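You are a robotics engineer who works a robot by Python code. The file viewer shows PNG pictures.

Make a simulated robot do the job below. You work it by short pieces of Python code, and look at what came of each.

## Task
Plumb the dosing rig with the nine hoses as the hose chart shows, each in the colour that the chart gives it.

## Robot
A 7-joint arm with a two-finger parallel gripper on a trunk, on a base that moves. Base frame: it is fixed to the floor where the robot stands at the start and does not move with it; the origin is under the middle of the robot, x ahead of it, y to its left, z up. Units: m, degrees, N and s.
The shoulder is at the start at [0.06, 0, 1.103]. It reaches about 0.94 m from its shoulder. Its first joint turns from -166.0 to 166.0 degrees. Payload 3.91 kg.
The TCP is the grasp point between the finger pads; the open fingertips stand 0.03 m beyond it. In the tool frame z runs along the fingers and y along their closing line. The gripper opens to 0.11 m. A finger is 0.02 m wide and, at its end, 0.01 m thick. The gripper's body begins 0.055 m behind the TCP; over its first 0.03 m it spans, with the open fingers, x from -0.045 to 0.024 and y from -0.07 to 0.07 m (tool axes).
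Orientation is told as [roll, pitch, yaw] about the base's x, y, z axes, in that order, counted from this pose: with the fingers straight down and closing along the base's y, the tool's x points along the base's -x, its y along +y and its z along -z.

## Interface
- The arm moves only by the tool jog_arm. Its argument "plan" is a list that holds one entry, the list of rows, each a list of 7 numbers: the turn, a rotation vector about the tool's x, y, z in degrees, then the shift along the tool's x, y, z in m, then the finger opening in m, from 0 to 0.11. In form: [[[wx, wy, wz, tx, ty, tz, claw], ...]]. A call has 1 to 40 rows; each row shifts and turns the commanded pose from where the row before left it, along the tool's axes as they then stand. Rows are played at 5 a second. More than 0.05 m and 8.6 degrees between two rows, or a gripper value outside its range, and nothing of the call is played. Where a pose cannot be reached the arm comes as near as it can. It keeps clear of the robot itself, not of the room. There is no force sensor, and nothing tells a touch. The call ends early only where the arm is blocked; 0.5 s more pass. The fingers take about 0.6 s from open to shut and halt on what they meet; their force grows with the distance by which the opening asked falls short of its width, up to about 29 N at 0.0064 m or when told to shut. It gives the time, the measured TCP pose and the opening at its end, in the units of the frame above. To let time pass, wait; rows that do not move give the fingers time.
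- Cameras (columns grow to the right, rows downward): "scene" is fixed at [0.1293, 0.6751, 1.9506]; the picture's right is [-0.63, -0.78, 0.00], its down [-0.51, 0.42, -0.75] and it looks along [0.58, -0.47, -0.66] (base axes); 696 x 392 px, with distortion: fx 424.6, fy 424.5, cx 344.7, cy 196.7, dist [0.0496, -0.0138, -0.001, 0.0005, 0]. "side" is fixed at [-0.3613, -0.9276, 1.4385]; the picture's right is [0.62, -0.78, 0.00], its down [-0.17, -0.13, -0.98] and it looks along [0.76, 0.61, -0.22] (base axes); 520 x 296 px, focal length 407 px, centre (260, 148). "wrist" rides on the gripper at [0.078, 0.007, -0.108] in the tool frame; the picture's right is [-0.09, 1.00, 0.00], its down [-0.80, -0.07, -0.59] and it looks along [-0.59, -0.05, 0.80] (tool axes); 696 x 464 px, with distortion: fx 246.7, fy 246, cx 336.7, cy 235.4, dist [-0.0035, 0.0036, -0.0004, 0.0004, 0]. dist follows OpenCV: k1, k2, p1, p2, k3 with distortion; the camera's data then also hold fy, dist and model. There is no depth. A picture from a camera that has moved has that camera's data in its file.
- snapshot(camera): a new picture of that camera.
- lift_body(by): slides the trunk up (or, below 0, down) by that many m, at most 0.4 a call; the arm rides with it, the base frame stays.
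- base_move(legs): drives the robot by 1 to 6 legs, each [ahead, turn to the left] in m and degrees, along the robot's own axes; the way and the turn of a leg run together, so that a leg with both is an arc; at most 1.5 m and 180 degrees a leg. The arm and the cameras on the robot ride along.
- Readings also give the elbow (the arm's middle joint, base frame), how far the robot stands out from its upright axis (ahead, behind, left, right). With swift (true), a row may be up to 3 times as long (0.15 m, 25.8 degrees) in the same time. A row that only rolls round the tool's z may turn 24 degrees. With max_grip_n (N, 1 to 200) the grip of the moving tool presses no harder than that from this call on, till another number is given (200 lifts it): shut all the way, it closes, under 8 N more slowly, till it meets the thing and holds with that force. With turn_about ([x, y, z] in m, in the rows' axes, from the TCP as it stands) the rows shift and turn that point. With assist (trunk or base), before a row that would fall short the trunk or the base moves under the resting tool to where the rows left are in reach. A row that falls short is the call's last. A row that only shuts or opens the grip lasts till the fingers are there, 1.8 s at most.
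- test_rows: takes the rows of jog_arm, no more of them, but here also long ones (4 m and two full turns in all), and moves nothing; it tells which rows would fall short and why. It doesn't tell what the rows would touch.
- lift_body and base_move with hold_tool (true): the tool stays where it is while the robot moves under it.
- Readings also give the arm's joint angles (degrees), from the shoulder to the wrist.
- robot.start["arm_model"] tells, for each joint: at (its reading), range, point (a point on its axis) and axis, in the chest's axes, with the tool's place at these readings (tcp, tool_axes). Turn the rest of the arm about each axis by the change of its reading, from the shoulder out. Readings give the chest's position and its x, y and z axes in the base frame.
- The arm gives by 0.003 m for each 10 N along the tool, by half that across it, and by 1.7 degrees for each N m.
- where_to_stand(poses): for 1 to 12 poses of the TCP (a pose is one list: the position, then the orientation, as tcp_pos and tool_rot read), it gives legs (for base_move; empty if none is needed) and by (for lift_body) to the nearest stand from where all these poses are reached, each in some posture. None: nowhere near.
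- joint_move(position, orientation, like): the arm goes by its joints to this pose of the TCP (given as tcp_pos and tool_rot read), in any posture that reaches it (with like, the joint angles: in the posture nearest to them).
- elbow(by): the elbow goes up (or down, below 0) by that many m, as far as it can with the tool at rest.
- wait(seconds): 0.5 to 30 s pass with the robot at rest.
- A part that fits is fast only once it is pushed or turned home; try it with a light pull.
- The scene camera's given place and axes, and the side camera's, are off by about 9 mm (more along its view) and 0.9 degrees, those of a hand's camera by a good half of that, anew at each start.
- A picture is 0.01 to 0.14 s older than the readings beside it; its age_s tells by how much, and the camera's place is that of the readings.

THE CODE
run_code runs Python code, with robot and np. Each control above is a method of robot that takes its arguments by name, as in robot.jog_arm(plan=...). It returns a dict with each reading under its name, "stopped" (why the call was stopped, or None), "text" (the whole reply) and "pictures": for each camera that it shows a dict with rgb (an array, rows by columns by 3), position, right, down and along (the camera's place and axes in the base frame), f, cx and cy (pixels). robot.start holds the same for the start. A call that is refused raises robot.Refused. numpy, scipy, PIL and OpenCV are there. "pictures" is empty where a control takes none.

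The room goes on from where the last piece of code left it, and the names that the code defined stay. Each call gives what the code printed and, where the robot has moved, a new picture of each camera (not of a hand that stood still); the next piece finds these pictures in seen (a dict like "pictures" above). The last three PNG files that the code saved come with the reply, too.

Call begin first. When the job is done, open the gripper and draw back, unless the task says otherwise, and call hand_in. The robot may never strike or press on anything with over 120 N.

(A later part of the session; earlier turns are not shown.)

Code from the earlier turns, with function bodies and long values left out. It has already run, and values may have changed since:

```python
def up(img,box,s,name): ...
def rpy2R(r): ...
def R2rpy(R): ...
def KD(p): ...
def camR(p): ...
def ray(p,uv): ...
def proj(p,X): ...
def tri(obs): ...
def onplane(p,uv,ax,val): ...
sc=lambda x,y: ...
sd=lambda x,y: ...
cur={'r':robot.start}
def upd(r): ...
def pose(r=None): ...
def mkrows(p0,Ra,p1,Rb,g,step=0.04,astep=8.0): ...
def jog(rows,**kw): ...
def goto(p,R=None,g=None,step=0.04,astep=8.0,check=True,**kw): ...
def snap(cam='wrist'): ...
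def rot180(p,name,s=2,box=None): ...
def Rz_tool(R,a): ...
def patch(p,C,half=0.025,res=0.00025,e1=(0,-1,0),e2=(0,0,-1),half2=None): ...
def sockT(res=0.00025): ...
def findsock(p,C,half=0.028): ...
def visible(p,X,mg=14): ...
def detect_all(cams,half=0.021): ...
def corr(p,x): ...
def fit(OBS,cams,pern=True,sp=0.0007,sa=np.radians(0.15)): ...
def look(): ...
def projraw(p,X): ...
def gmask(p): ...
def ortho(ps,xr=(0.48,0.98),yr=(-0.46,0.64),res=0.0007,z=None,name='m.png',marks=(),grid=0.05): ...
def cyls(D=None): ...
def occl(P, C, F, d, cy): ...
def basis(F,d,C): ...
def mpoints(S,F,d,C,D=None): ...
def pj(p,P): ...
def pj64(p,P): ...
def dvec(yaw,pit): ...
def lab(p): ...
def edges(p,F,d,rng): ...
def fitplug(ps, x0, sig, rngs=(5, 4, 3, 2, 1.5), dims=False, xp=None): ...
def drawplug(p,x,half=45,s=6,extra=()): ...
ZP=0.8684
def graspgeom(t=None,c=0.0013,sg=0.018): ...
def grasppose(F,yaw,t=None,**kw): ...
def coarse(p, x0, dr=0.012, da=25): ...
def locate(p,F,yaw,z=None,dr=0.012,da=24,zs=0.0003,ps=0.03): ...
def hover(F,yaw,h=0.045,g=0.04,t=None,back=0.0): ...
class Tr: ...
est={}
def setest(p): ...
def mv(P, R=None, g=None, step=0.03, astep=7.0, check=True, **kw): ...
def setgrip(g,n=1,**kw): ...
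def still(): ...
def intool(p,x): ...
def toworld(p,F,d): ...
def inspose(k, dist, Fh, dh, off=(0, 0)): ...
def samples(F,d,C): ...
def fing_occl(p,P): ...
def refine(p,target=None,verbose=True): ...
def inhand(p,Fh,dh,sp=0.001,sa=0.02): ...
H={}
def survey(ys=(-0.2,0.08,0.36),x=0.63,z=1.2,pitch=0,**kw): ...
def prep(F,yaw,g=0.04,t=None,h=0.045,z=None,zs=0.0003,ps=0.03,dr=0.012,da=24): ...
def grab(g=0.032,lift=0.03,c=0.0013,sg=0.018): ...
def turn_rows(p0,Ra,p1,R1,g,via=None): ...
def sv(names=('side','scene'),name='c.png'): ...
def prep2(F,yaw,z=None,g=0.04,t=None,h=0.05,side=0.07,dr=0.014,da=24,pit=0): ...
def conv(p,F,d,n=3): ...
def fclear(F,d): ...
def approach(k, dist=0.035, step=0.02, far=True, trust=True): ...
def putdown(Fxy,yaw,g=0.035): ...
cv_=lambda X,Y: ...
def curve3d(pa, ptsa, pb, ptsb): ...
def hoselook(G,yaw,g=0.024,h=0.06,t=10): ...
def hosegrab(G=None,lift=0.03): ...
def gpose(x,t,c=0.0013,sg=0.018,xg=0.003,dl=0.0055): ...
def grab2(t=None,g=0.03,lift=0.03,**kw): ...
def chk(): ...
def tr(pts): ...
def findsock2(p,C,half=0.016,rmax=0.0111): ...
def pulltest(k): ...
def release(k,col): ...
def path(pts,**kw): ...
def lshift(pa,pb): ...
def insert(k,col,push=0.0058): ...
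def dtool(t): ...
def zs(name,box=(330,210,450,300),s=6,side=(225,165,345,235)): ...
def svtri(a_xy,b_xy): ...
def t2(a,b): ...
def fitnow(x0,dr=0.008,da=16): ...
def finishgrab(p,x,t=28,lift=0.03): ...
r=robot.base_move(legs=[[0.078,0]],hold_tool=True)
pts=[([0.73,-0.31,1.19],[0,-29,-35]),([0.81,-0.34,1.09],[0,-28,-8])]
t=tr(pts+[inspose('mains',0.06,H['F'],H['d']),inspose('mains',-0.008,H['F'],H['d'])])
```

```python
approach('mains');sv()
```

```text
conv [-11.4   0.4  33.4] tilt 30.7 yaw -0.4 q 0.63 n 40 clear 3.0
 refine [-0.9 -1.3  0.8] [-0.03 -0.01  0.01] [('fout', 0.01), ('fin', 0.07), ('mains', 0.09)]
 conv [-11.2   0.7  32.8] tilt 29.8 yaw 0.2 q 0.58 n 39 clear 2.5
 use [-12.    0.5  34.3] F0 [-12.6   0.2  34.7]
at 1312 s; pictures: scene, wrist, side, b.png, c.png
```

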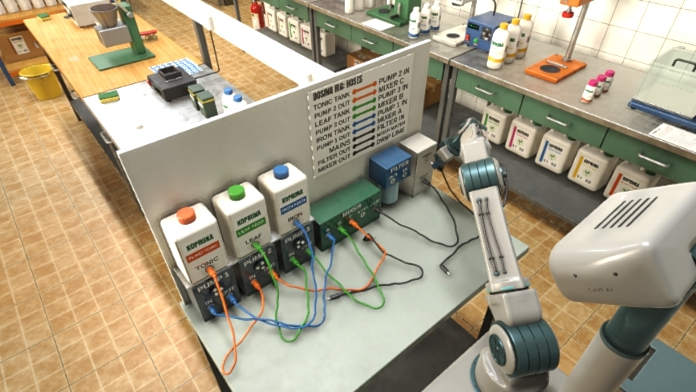

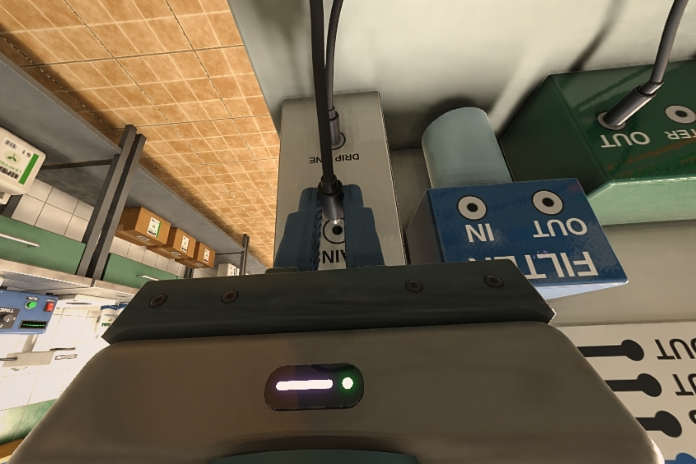

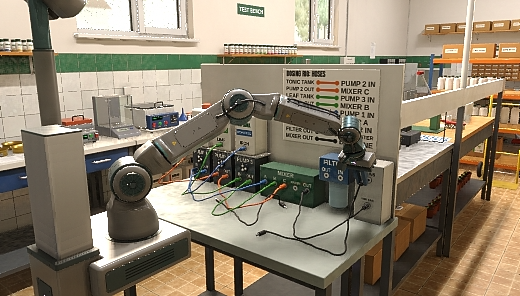

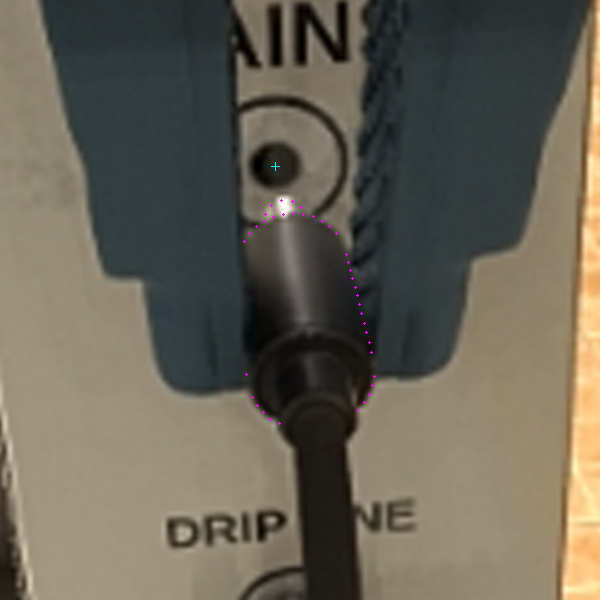

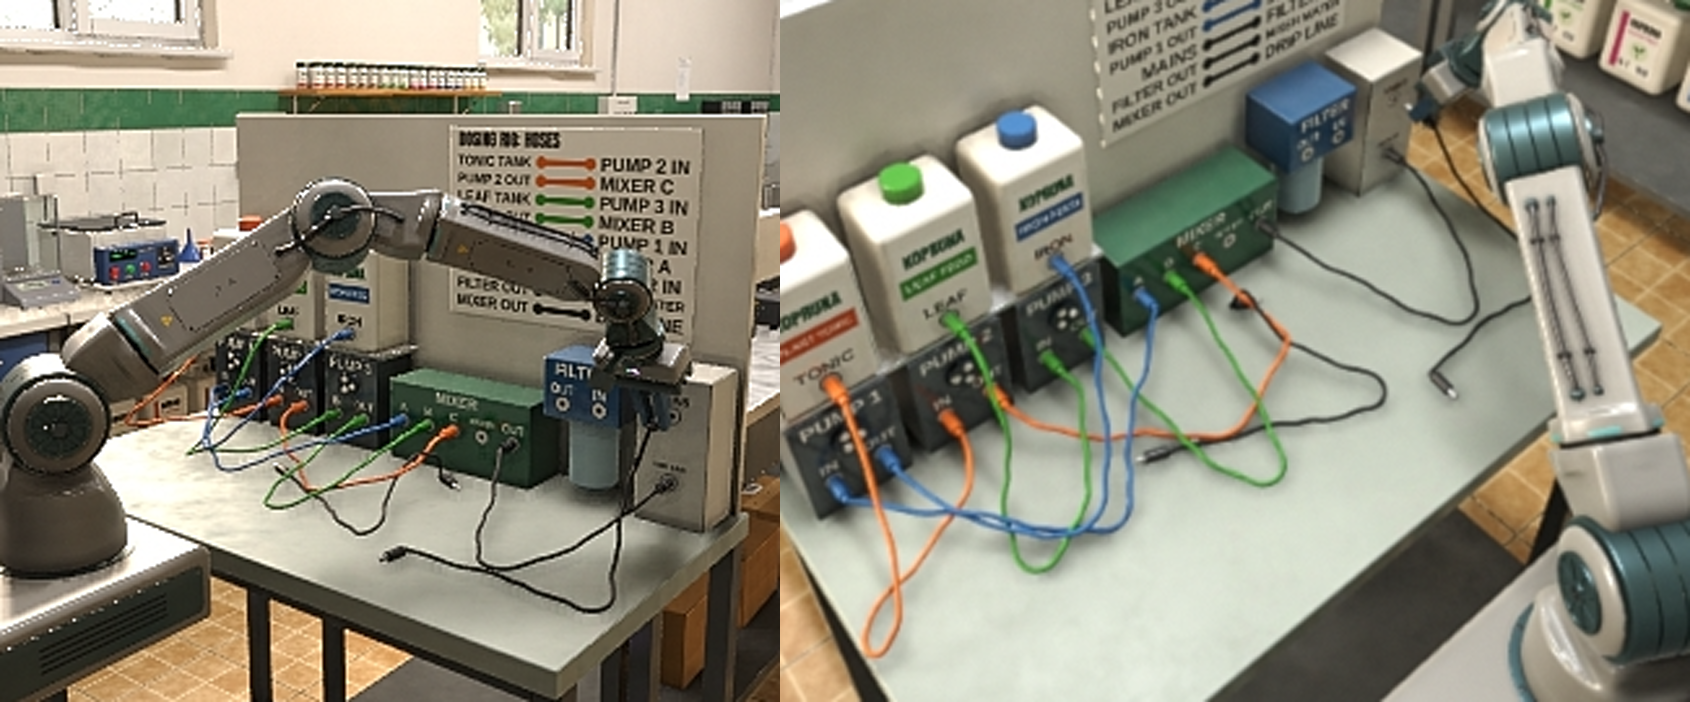

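```python
H['F1']=np.array([-0.0123,0.0005,0.0345]);H['d1']=dtool(28.6)
ok=insert('mains','black')
```

```text
refine [ 0.1 -1.6  1. ] [ 0.03 -0.02 -0.  ] [('fout', 0.03), ('fin', 0.04), ('mains', 0.03)]
 inhand [-12.4   0.4  34.4] tilt 28.1 yaw -0.0 q 0.58 n 41
  cmd 6.0 face [-7.2  0.2 -0.6] [ 0.2 -0.4] q 0.47 [-0.1 -0.2 -0.2]
  cmd -5.8 face [ 1.  -0.1 -0.3] [ 0.2 -0.2] q 0.50 [-0.1 -0.1 -0.1]
  cmd 2.4 face [ 1.3  0.2 -0.7] [-0.   0.7] q 0.51 [-0.1 -0.2 -0.1]
  label shift (np.float64(-0.25), np.float64(0.25), 0.9564132690429688)
  released: face [ 0.7  0.4 -0. ] [0.1 0.5] q 0.60
insert mains True
at 1321 s; pictures: scene, wrist, side, c.png
```

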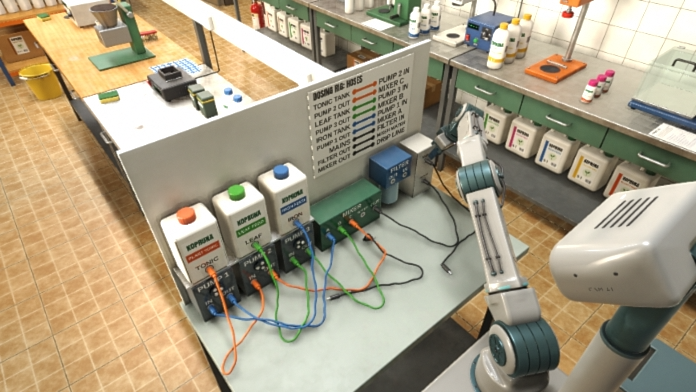

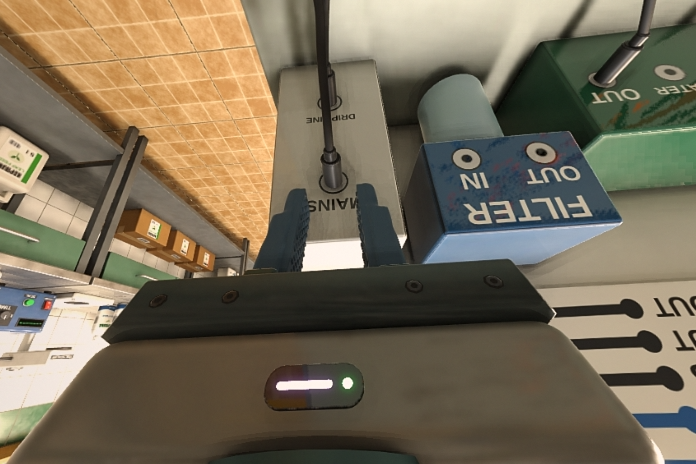

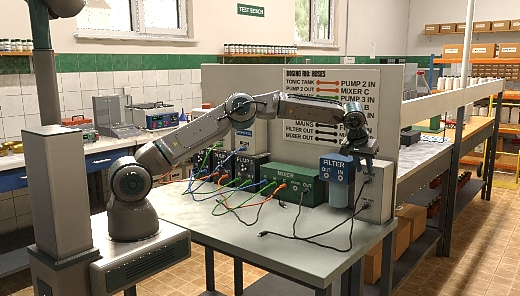

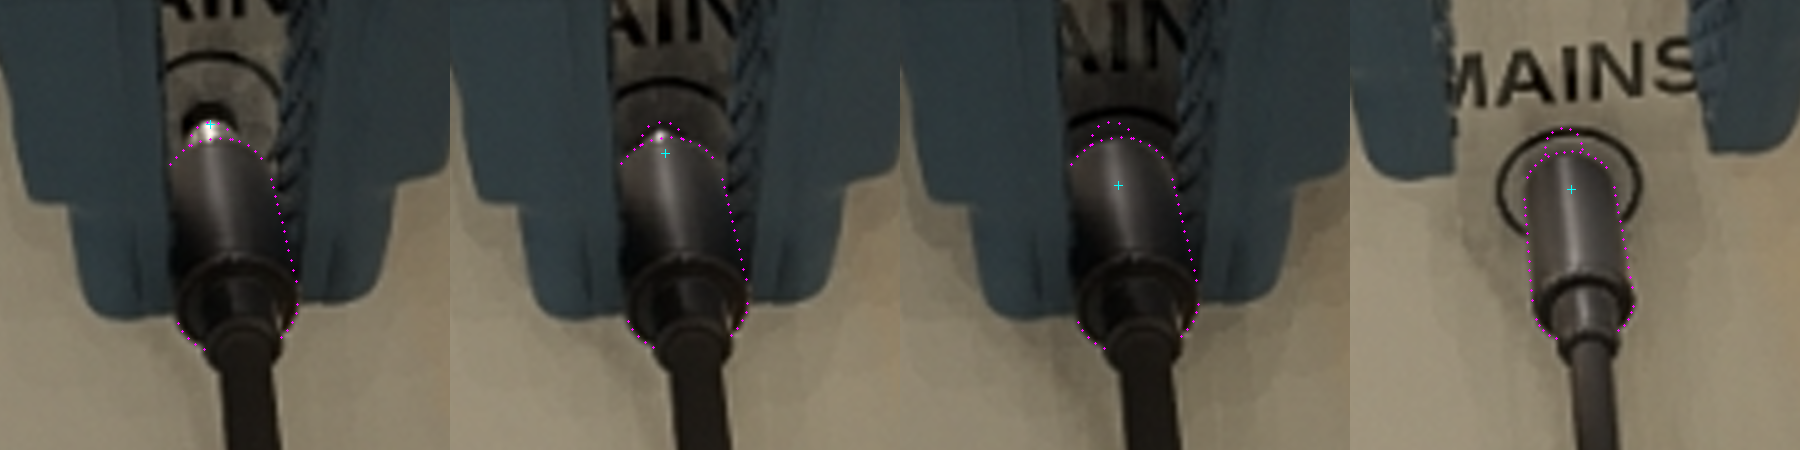

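```python
mv([0.82,-0.34,1.16],step=0.025);mv([0.76,-0.22,1.2],[0,0,0],step=0.03,g=0.11)
r=robot.base_move(legs=[[-0.08,0]]);cur['r']=r;print(r['robot x, y, heading'] if 'robot x, y, heading' in r else r['text'])
ps=survey(x=0.64,ys=(-0.2,0.08))
```

```text
[0.1442, 0.0796, -0.0]
at 1329 s; pictures: scene, wrist, side, m.png
```

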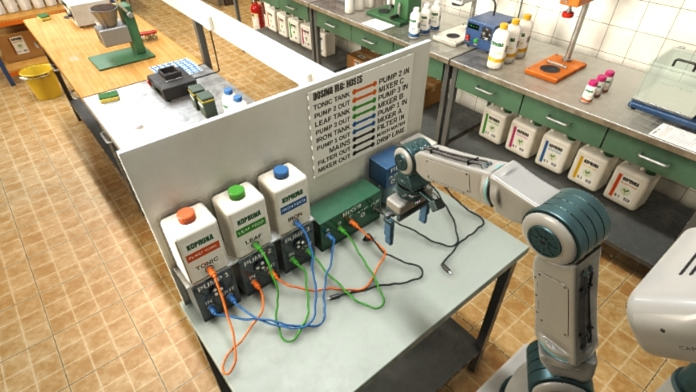

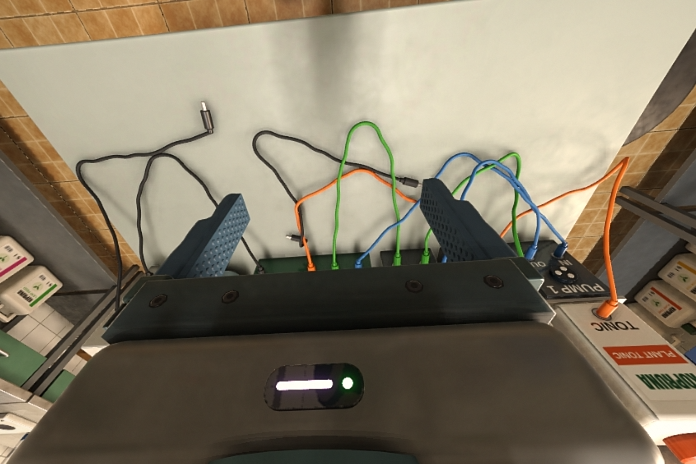

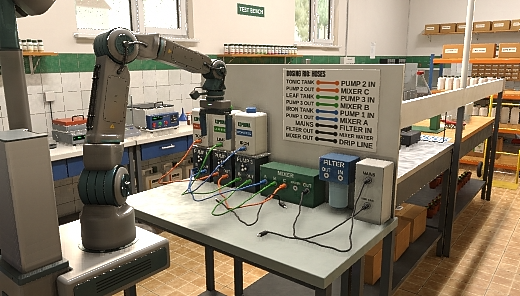

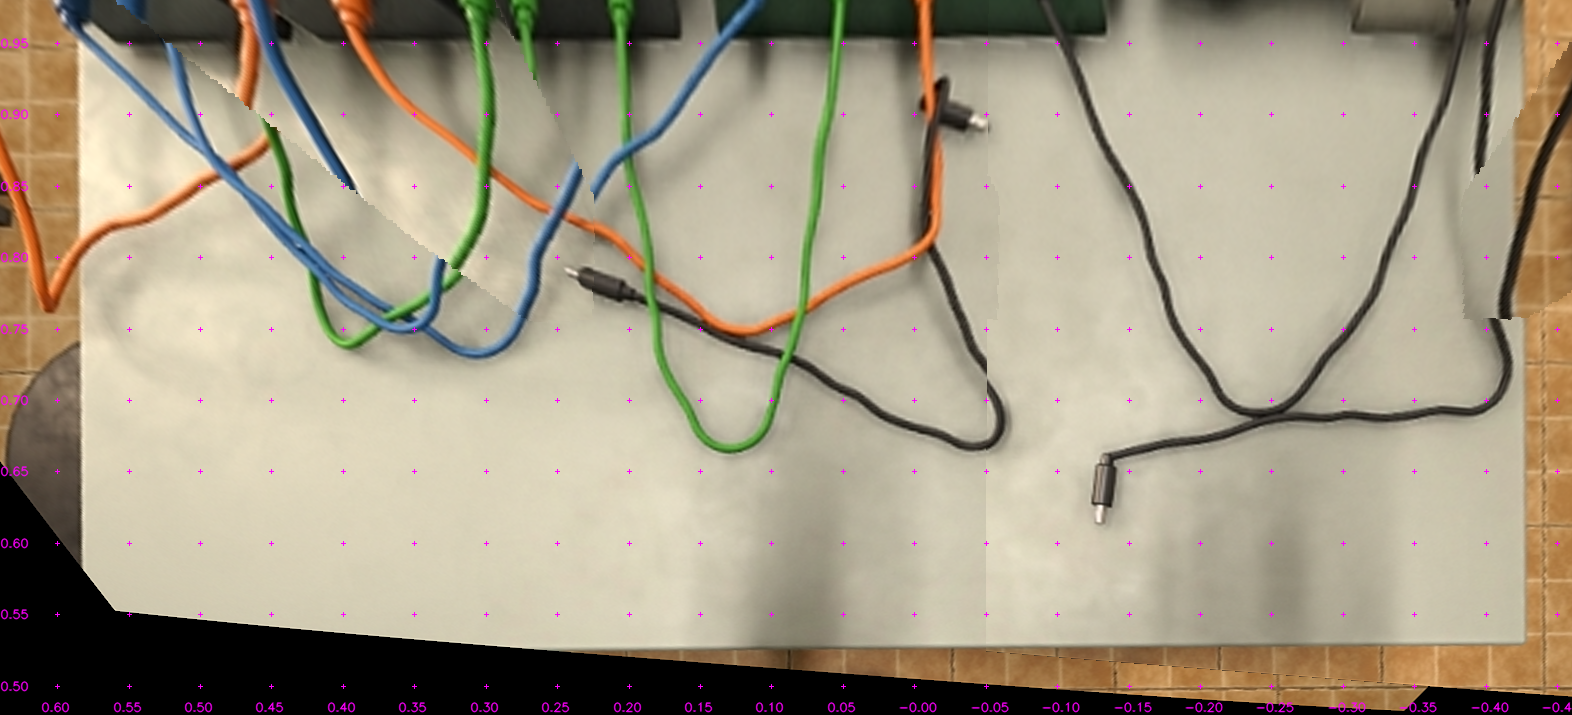

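```python
goto([0.63,-0.15,1.05],[0,0,0],g=0.0)
goto([0.625,-0.16,0.94],[0,0,0]);p=still();setest(p)
x1=coarse(p,np.array([0.627,-0.131,ZP,np.radians(176),0]),0.012,20);xx,q,n=fitplug([p],x1,[.01,.01,.0003,.3,.05],rngs=(3,2,1.5));print(xx[:3],np.degrees(xx[3:]),q)
ortho([p],(0.57,0.72),(-0.22,-0.06),0.00025,name='a.png',grid=0.02)
```

```text
pose err [ 0.0036 -0.0012  0.    ] 0.3605550008177861
[ 0.6261 -0.1305  0.8684] [174.4238   5.2682] 0.9254736304283142
at 1333 s; pictures: scene, wrist, side, a.png
```

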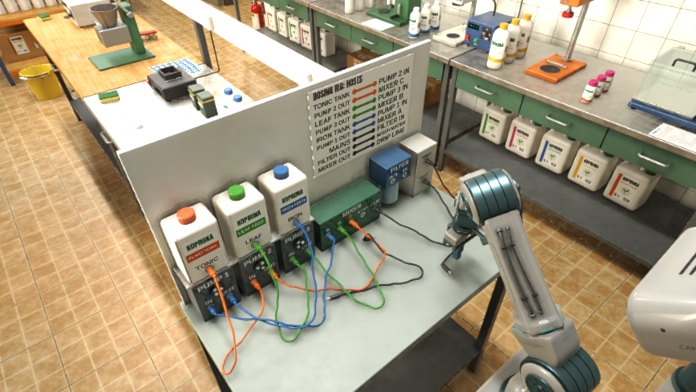

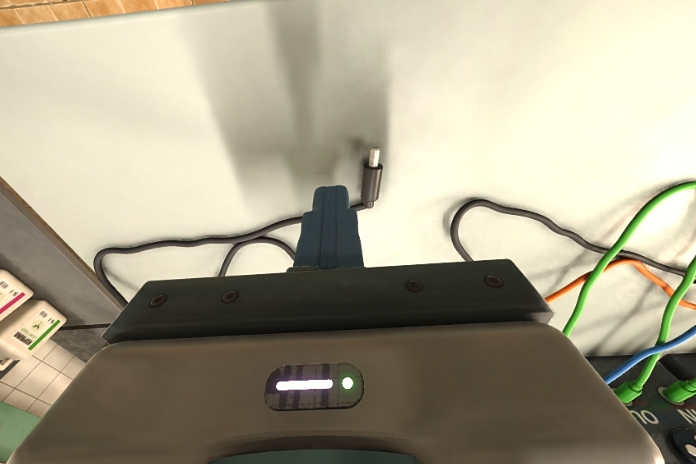

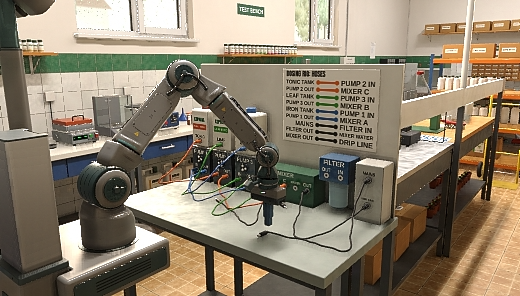

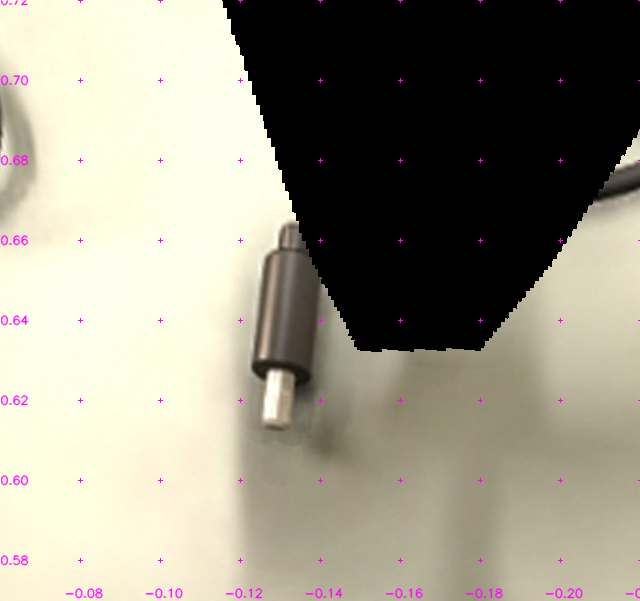

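```python
mv([0.624,-0.158,0.8945],step=0.01)
mv([0.624,-0.135,0.8945],step=0.005);mv([0.628,-0.117,0.8945],step=0.005);mv([0.640,-0.108,0.8945],step=0.005)
mv([0.634,-0.112,0.93],step=0.01);mv([0.63,-0.14,0.96],step=0.02);p=still()
ortho([p],(0.57,0.72),(-0.22,-0.04),0.00025,name='a.png',grid=0.02)
```

```text
at 1341 s; pictures: scene, wrist, side, a.png
```

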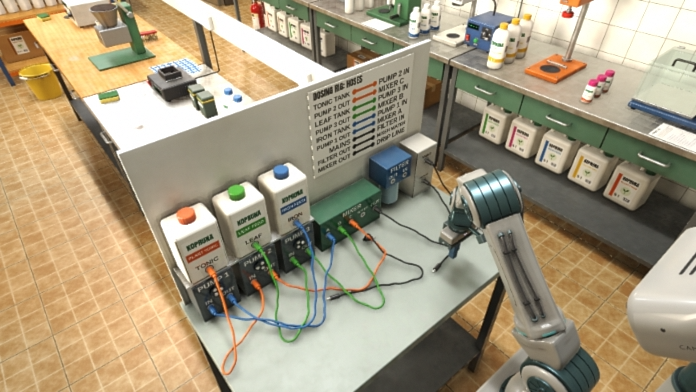

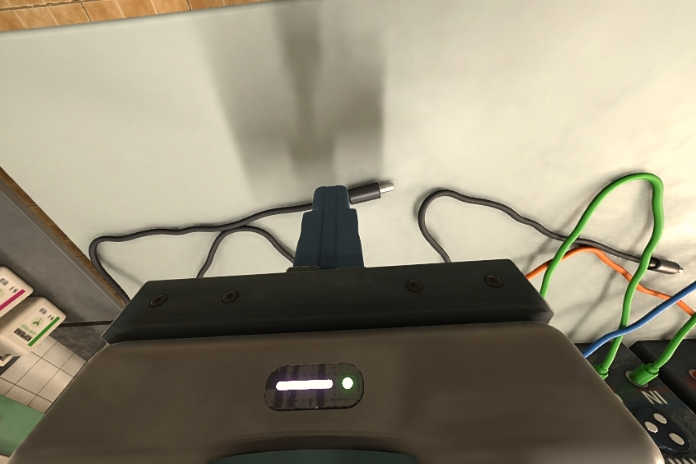

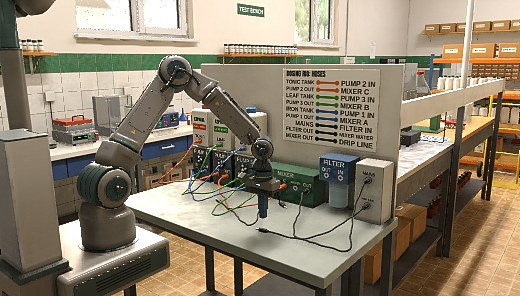

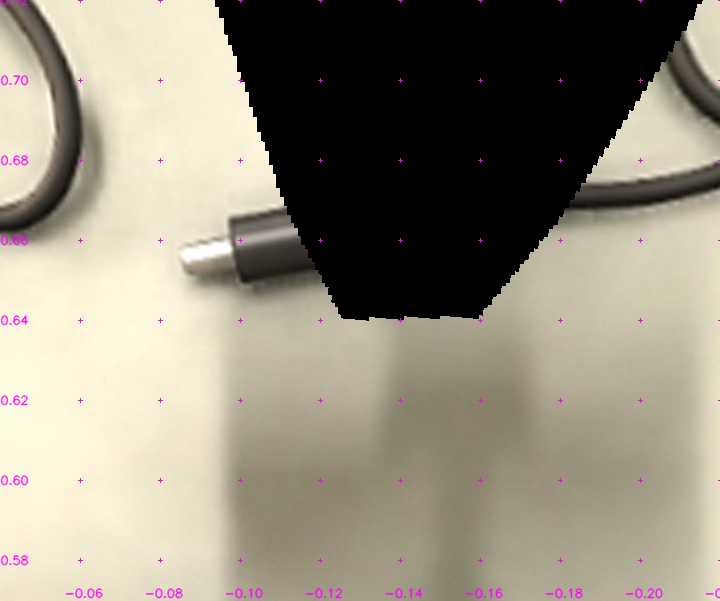

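```python
goto([0.65,-0.13,1.04],[0,-12,45],g=0.04)
goto([0.66,-0.13,1.02],[0,-28,98])
q=prep([0.658,-0.099],99,ps=0.08);print(cur['r']['elbow'])
if q>0.6:
    ok=grab();print(ok)
```

```text
plug [ 0.6559 -0.1007  0.8682] [100.5711  -1.7987] q 0.86 n 58 [27.1, 44.6, -7.6, 92.6, 28.3, 66.1, -149.4]
[0.4673, -0.0606, 1.3497]
 before closing [-11.1   1.   35.4] [-0.8816 -0.0023  0.4721] q 0.87
 inhand [-11.7   0.2  35.1] tilt 27.8 yaw -0.4 q 0.64 n 42
 gap 0.0133 0.0133
True
at 1351 s; pictures: scene, wrist, side, a.png, b.png
```

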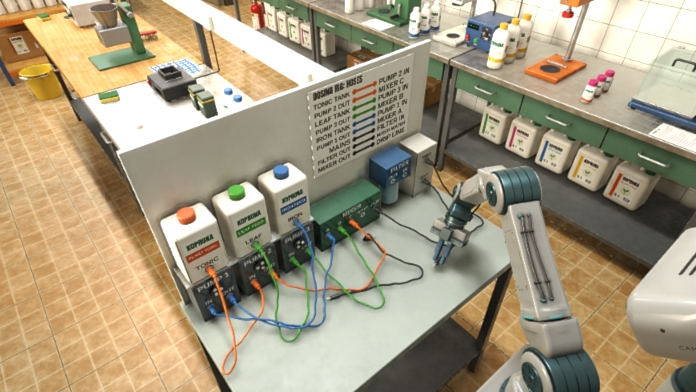

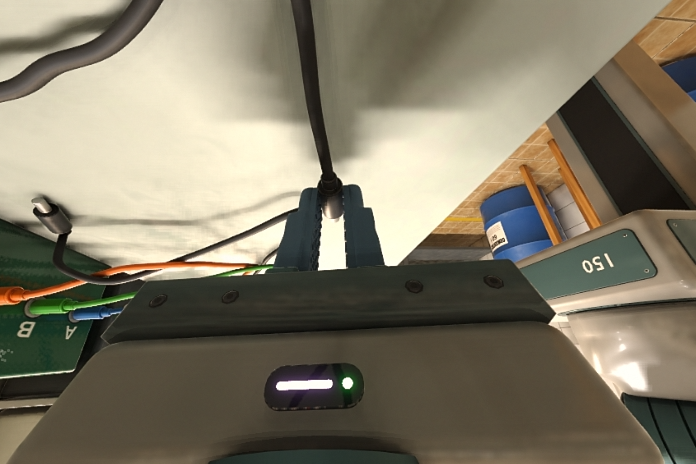

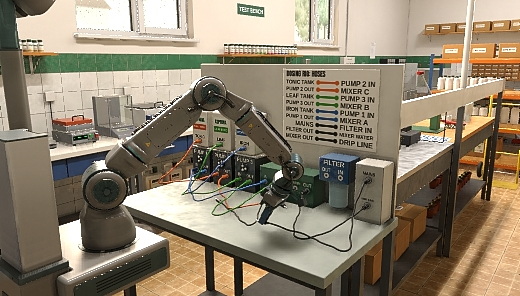

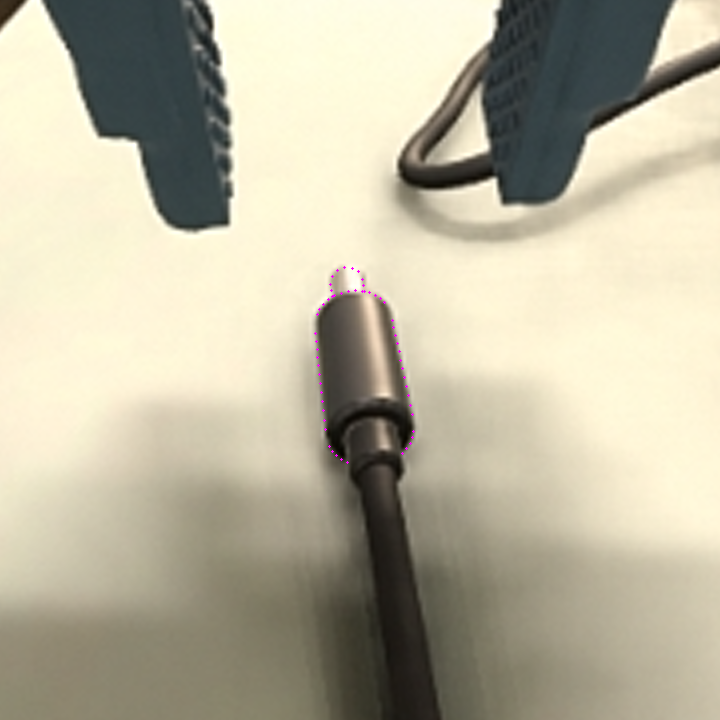

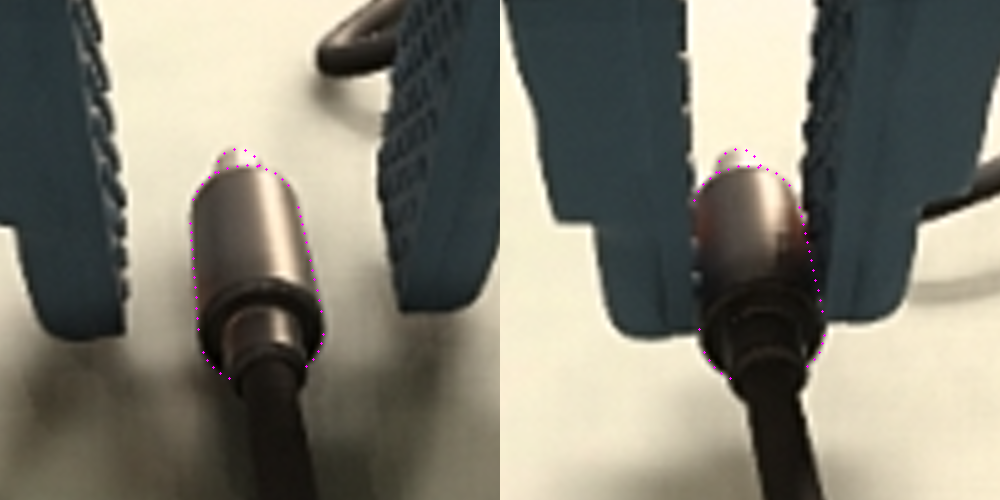

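```python
path([([0.665,-0.11,1.02],[0,-28,95]),([0.72,-0.13,1.07],[0,-28,55])],step=0.02)
r=robot.base_move(legs=[[0.078,0]],hold_tool=True);cur['r']=r;setest(still());sv(name='a.png')
pts=[([0.80,-0.20,1.06],[0,-28,15])]
t=tr(pts+[inspose('fin',0.06,H['F'],H['d']),inspose('fin',-0.008,H['F'],H['d'])]);print(t)
if 'every row' in t:
    path(pts,step=0.02);approach('fin');sv()
```

```text
every row is in reach
 conv [-12.3   0.6  36.3] tilt 28.5 yaw 0.4 q 0.59 n 42 clear 5.0
 refine [-0.2 -0.8  0.4] [ 0.1  -0.02 -0.04] [('W', 0.04), ('fout', 0.03), ('fin', 0.04)]
 conv [-12.    0.4  35.9] tilt 28.1 yaw 0.3 q 0.58 n 42 clear 4.6
 use [-11.8   0.6  35.5] F0 [-11.1   0.2  35.4]
at 1363 s; pictures: scene, wrist, side, a.png, b.png, c.png
```

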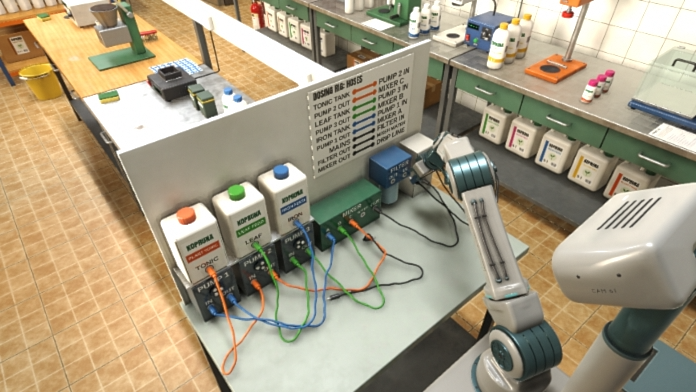

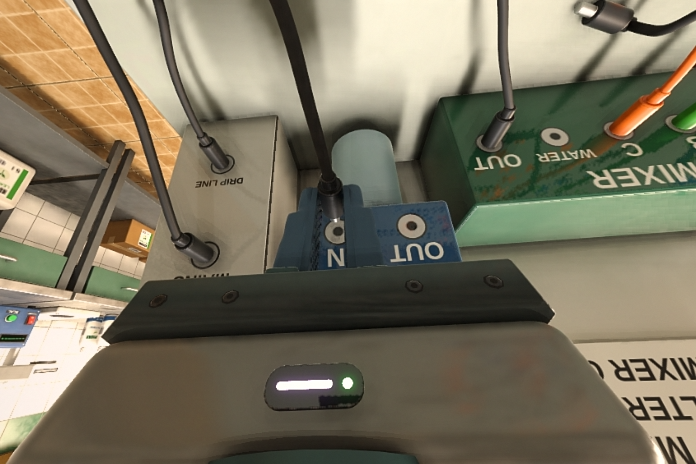

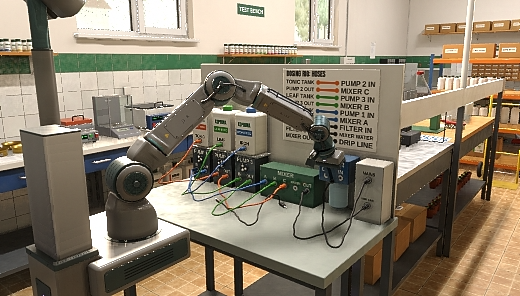

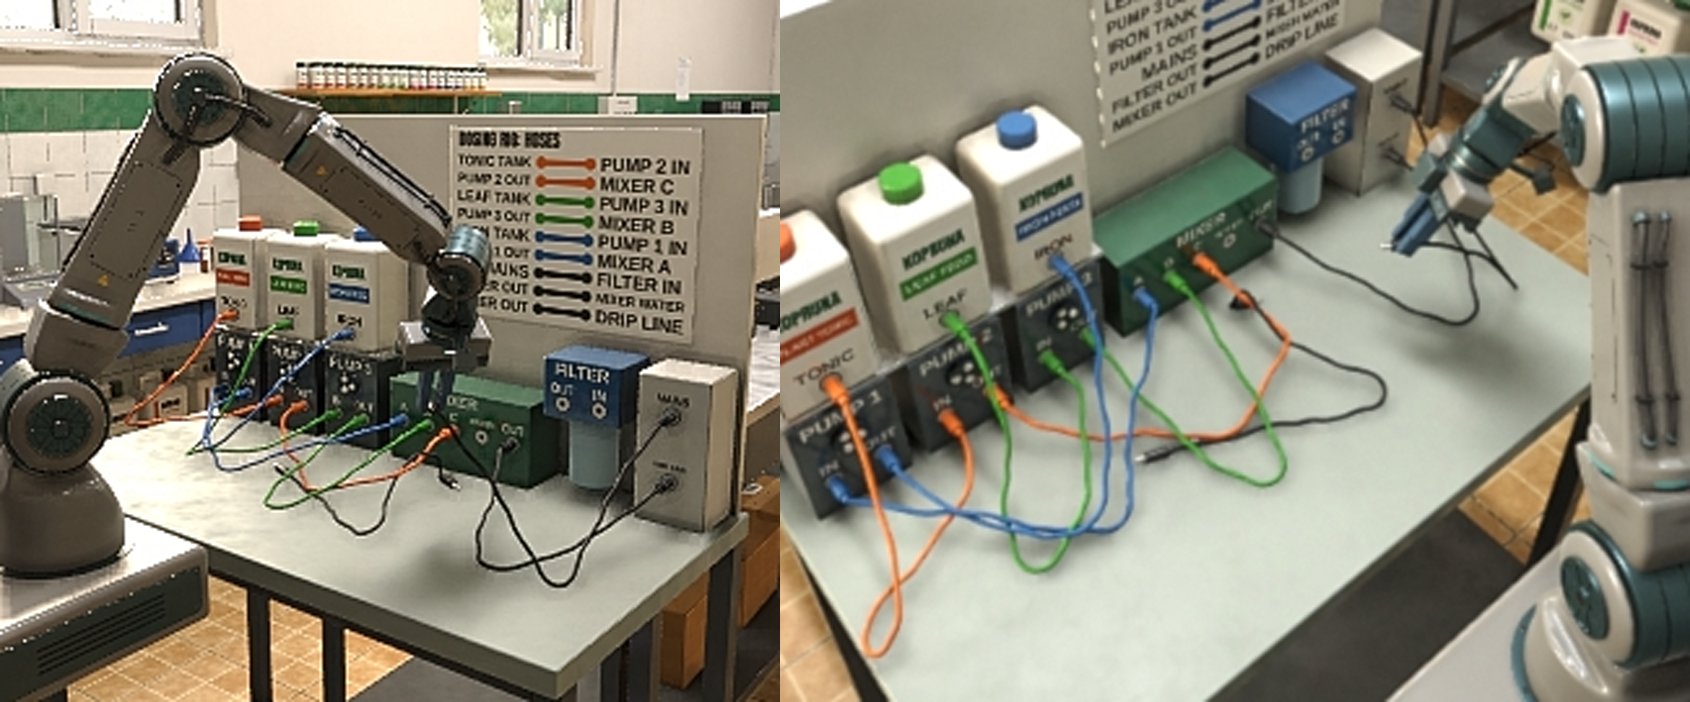

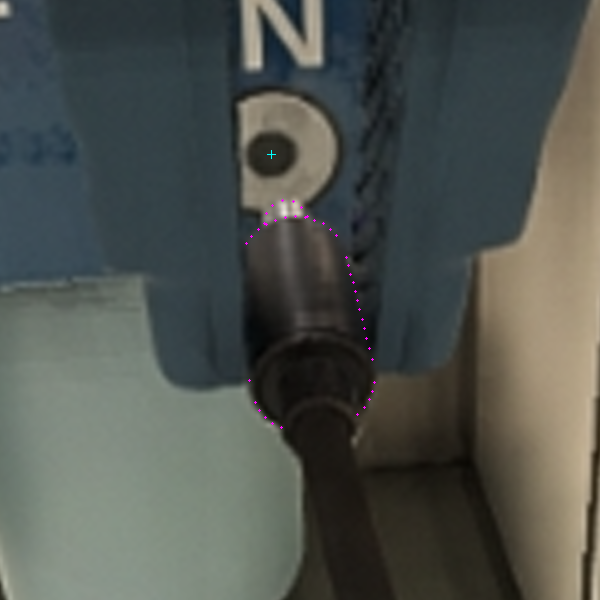

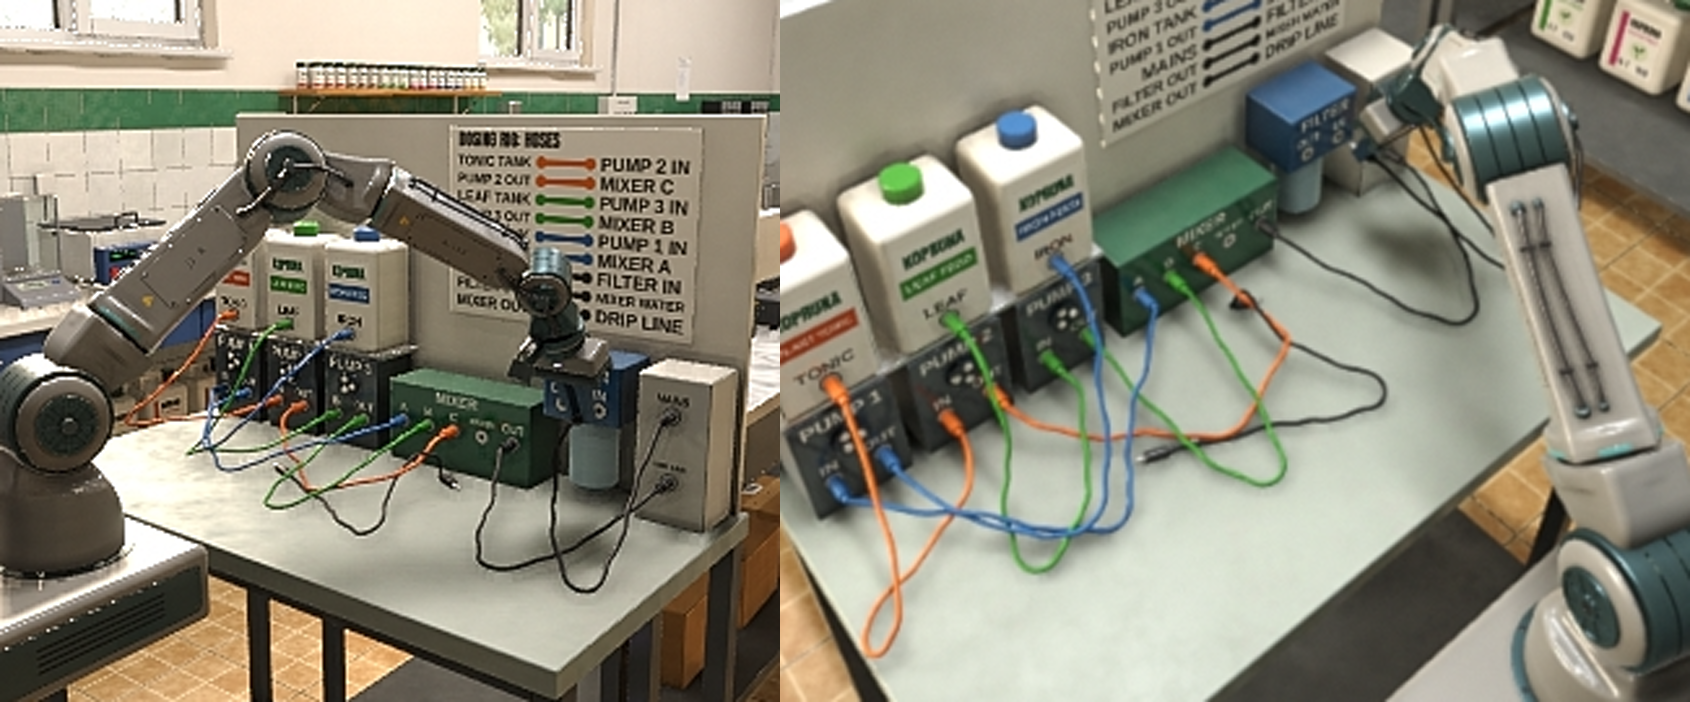

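```python
H['F1']=np.array([-0.0117,0.0004,0.0354]);H['d1']=dtool(28.0)
ok=insert('fin','black')
```

```text
refine [ 0.2 -0.6  1.4] [-0.01 -0.02 -0.01] [('W', 0.02), ('fout', 0.06), ('fin', 0.04)]
 inhand [-11.8   0.5  35.4] tilt 28.0 yaw 0.3 q 0.60 n 42
  cmd 6.0 face [-7.4 -0.  -0.7] [-0.  -0.8] q 0.42 [ 0.  -0.1 -0. ]
  cmd -5.8 face [ 1.5 -0.1 -0.4] [ 0.2 -0.7] q 0.47 [-0.1 -0.1 -0.1]
  cmd 2.4 face [ 1.4 -0.1 -0.6] [-0.   0.3] q 0.46 [-0.1 -0.1 -0. ]
  label shift (np.float64(-0.25), np.float64(0.25), 0.9557851552963257)
  released: face [ 0.1  0.2 -0. ] [ 0.5 -1.8] q 0.63
insert fin True
at 1372 s; pictures: scene, wrist, side, c.png
```

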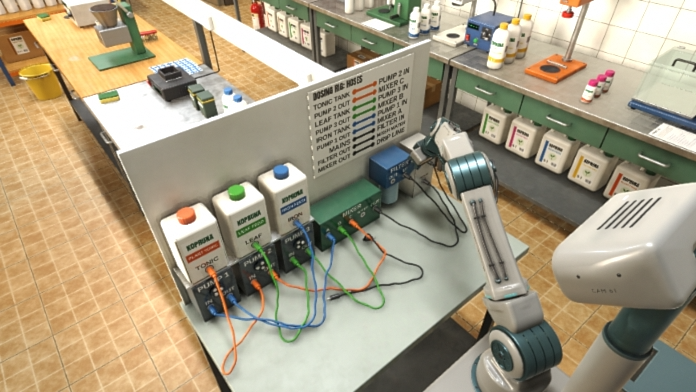

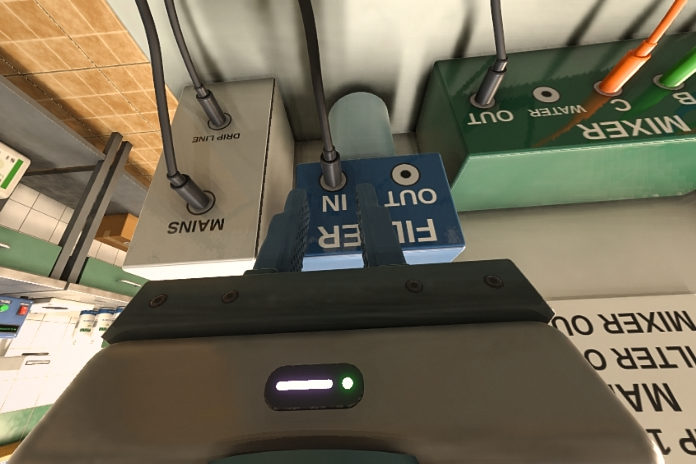

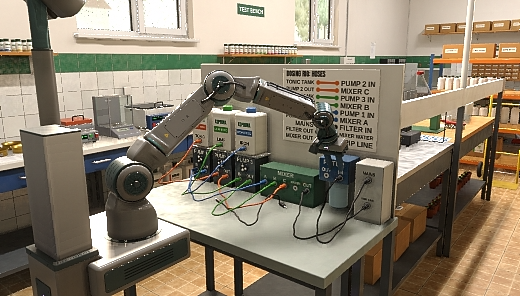

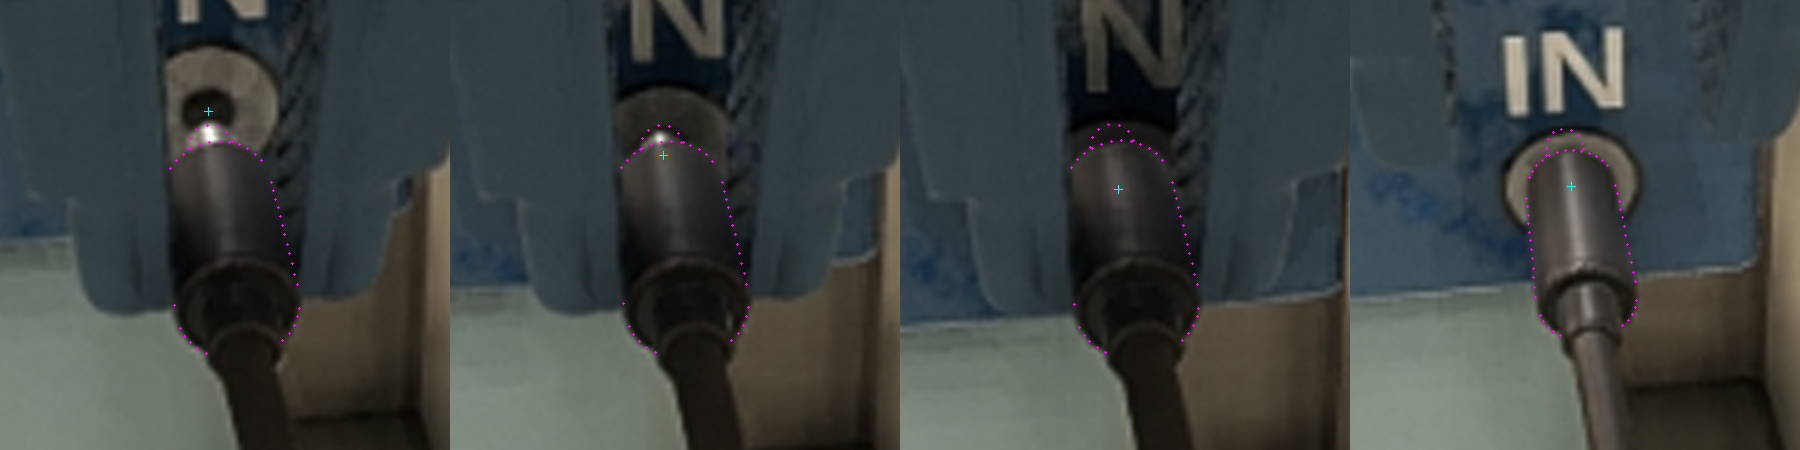

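```python
mv([0.82,-0.22,1.15],step=0.025);mv([0.77,-0.08,1.17],[0,-5,15],step=0.03,g=0.018)
r=robot.base_move(legs=[[-0.075,0]]);cur['r']=r;print(r['robot x, y, heading'])
goto([0.69,0.0,1.06],[0,-10,62])
hoselook([0.687,0.015,0.866],62,g=0.018)
```

```text
[0.1475, 0.0789, 0.0]
at 1381 s; pictures: scene, wrist, side, a.png
```

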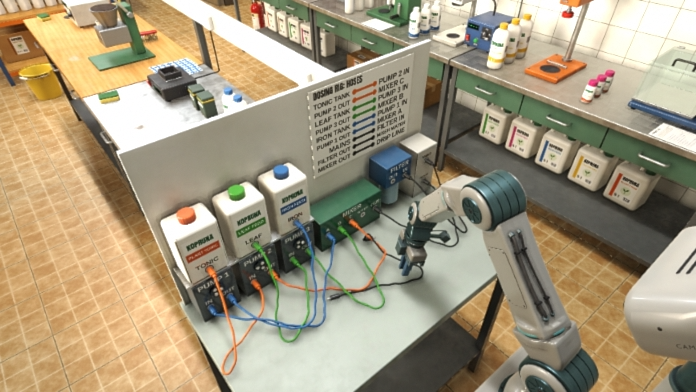

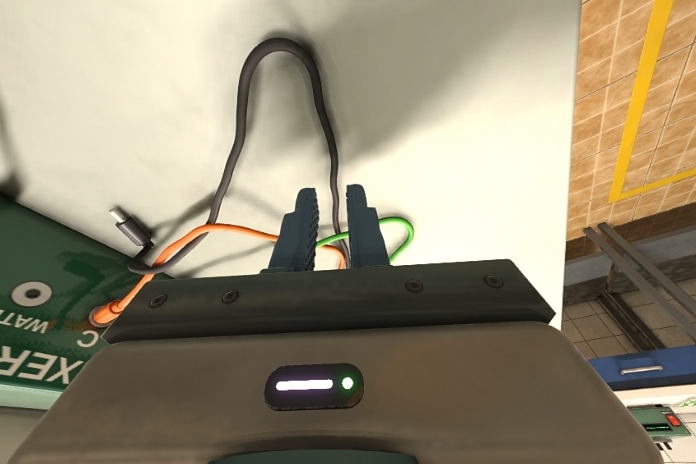

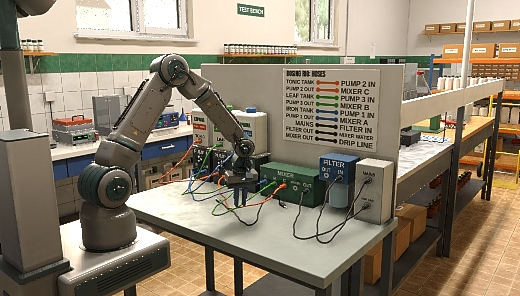

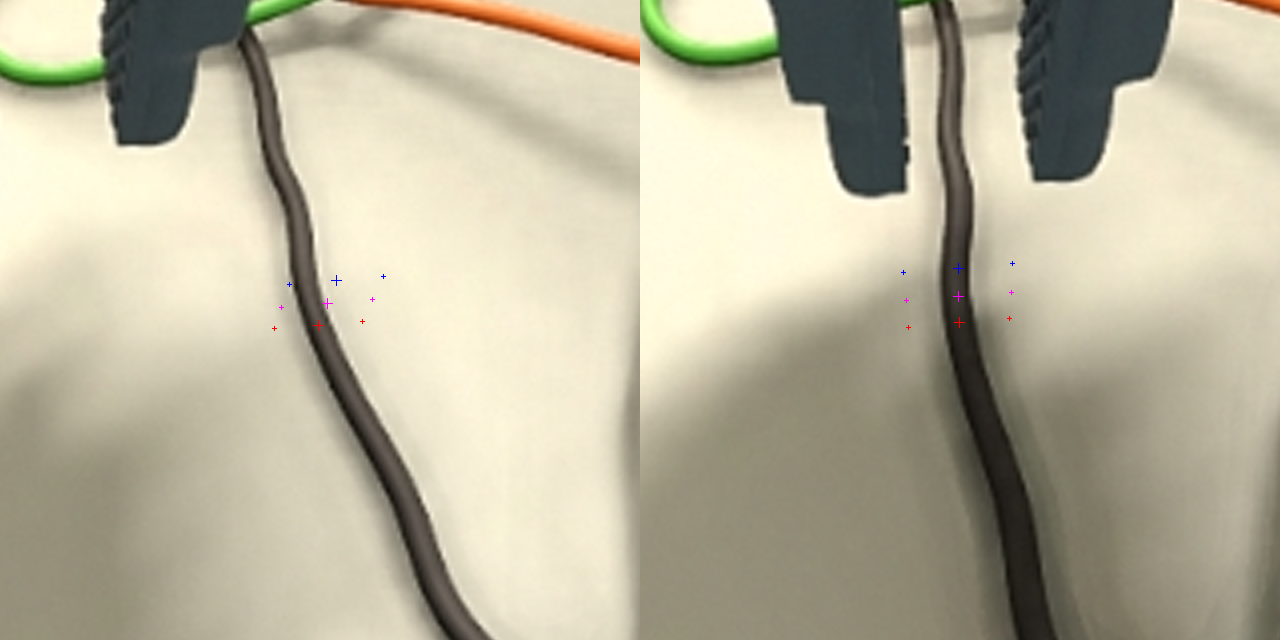

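```python
g=hosegrab([0.687,0.015,0.864],lift=0.025)
pts=[([0.63,-0.08,0.94],[0,-10,58]),([0.585,-0.15,0.98],[0,-10,52]),([0.57,-0.18,1.06],[0,-10,48])]
t=tr(pts);print(t)
if 'every row' in t:
    path(pts[:1],step=0.012);sv(name='a.png')
    path(pts[1:2],step=0.012);sv(name='b.png')
    path(pts[2:],step=0.012);sv(name='c.png');p=still();print(p['pt']-est['P'],p['gap'])
```

```text
gap 0.0049
every row is in reach
[ 0.0009 -0.0003  0.0017] 0.0049
at 1394 s; pictures: scene, wrist, side, a.png, b.png, c.png
```

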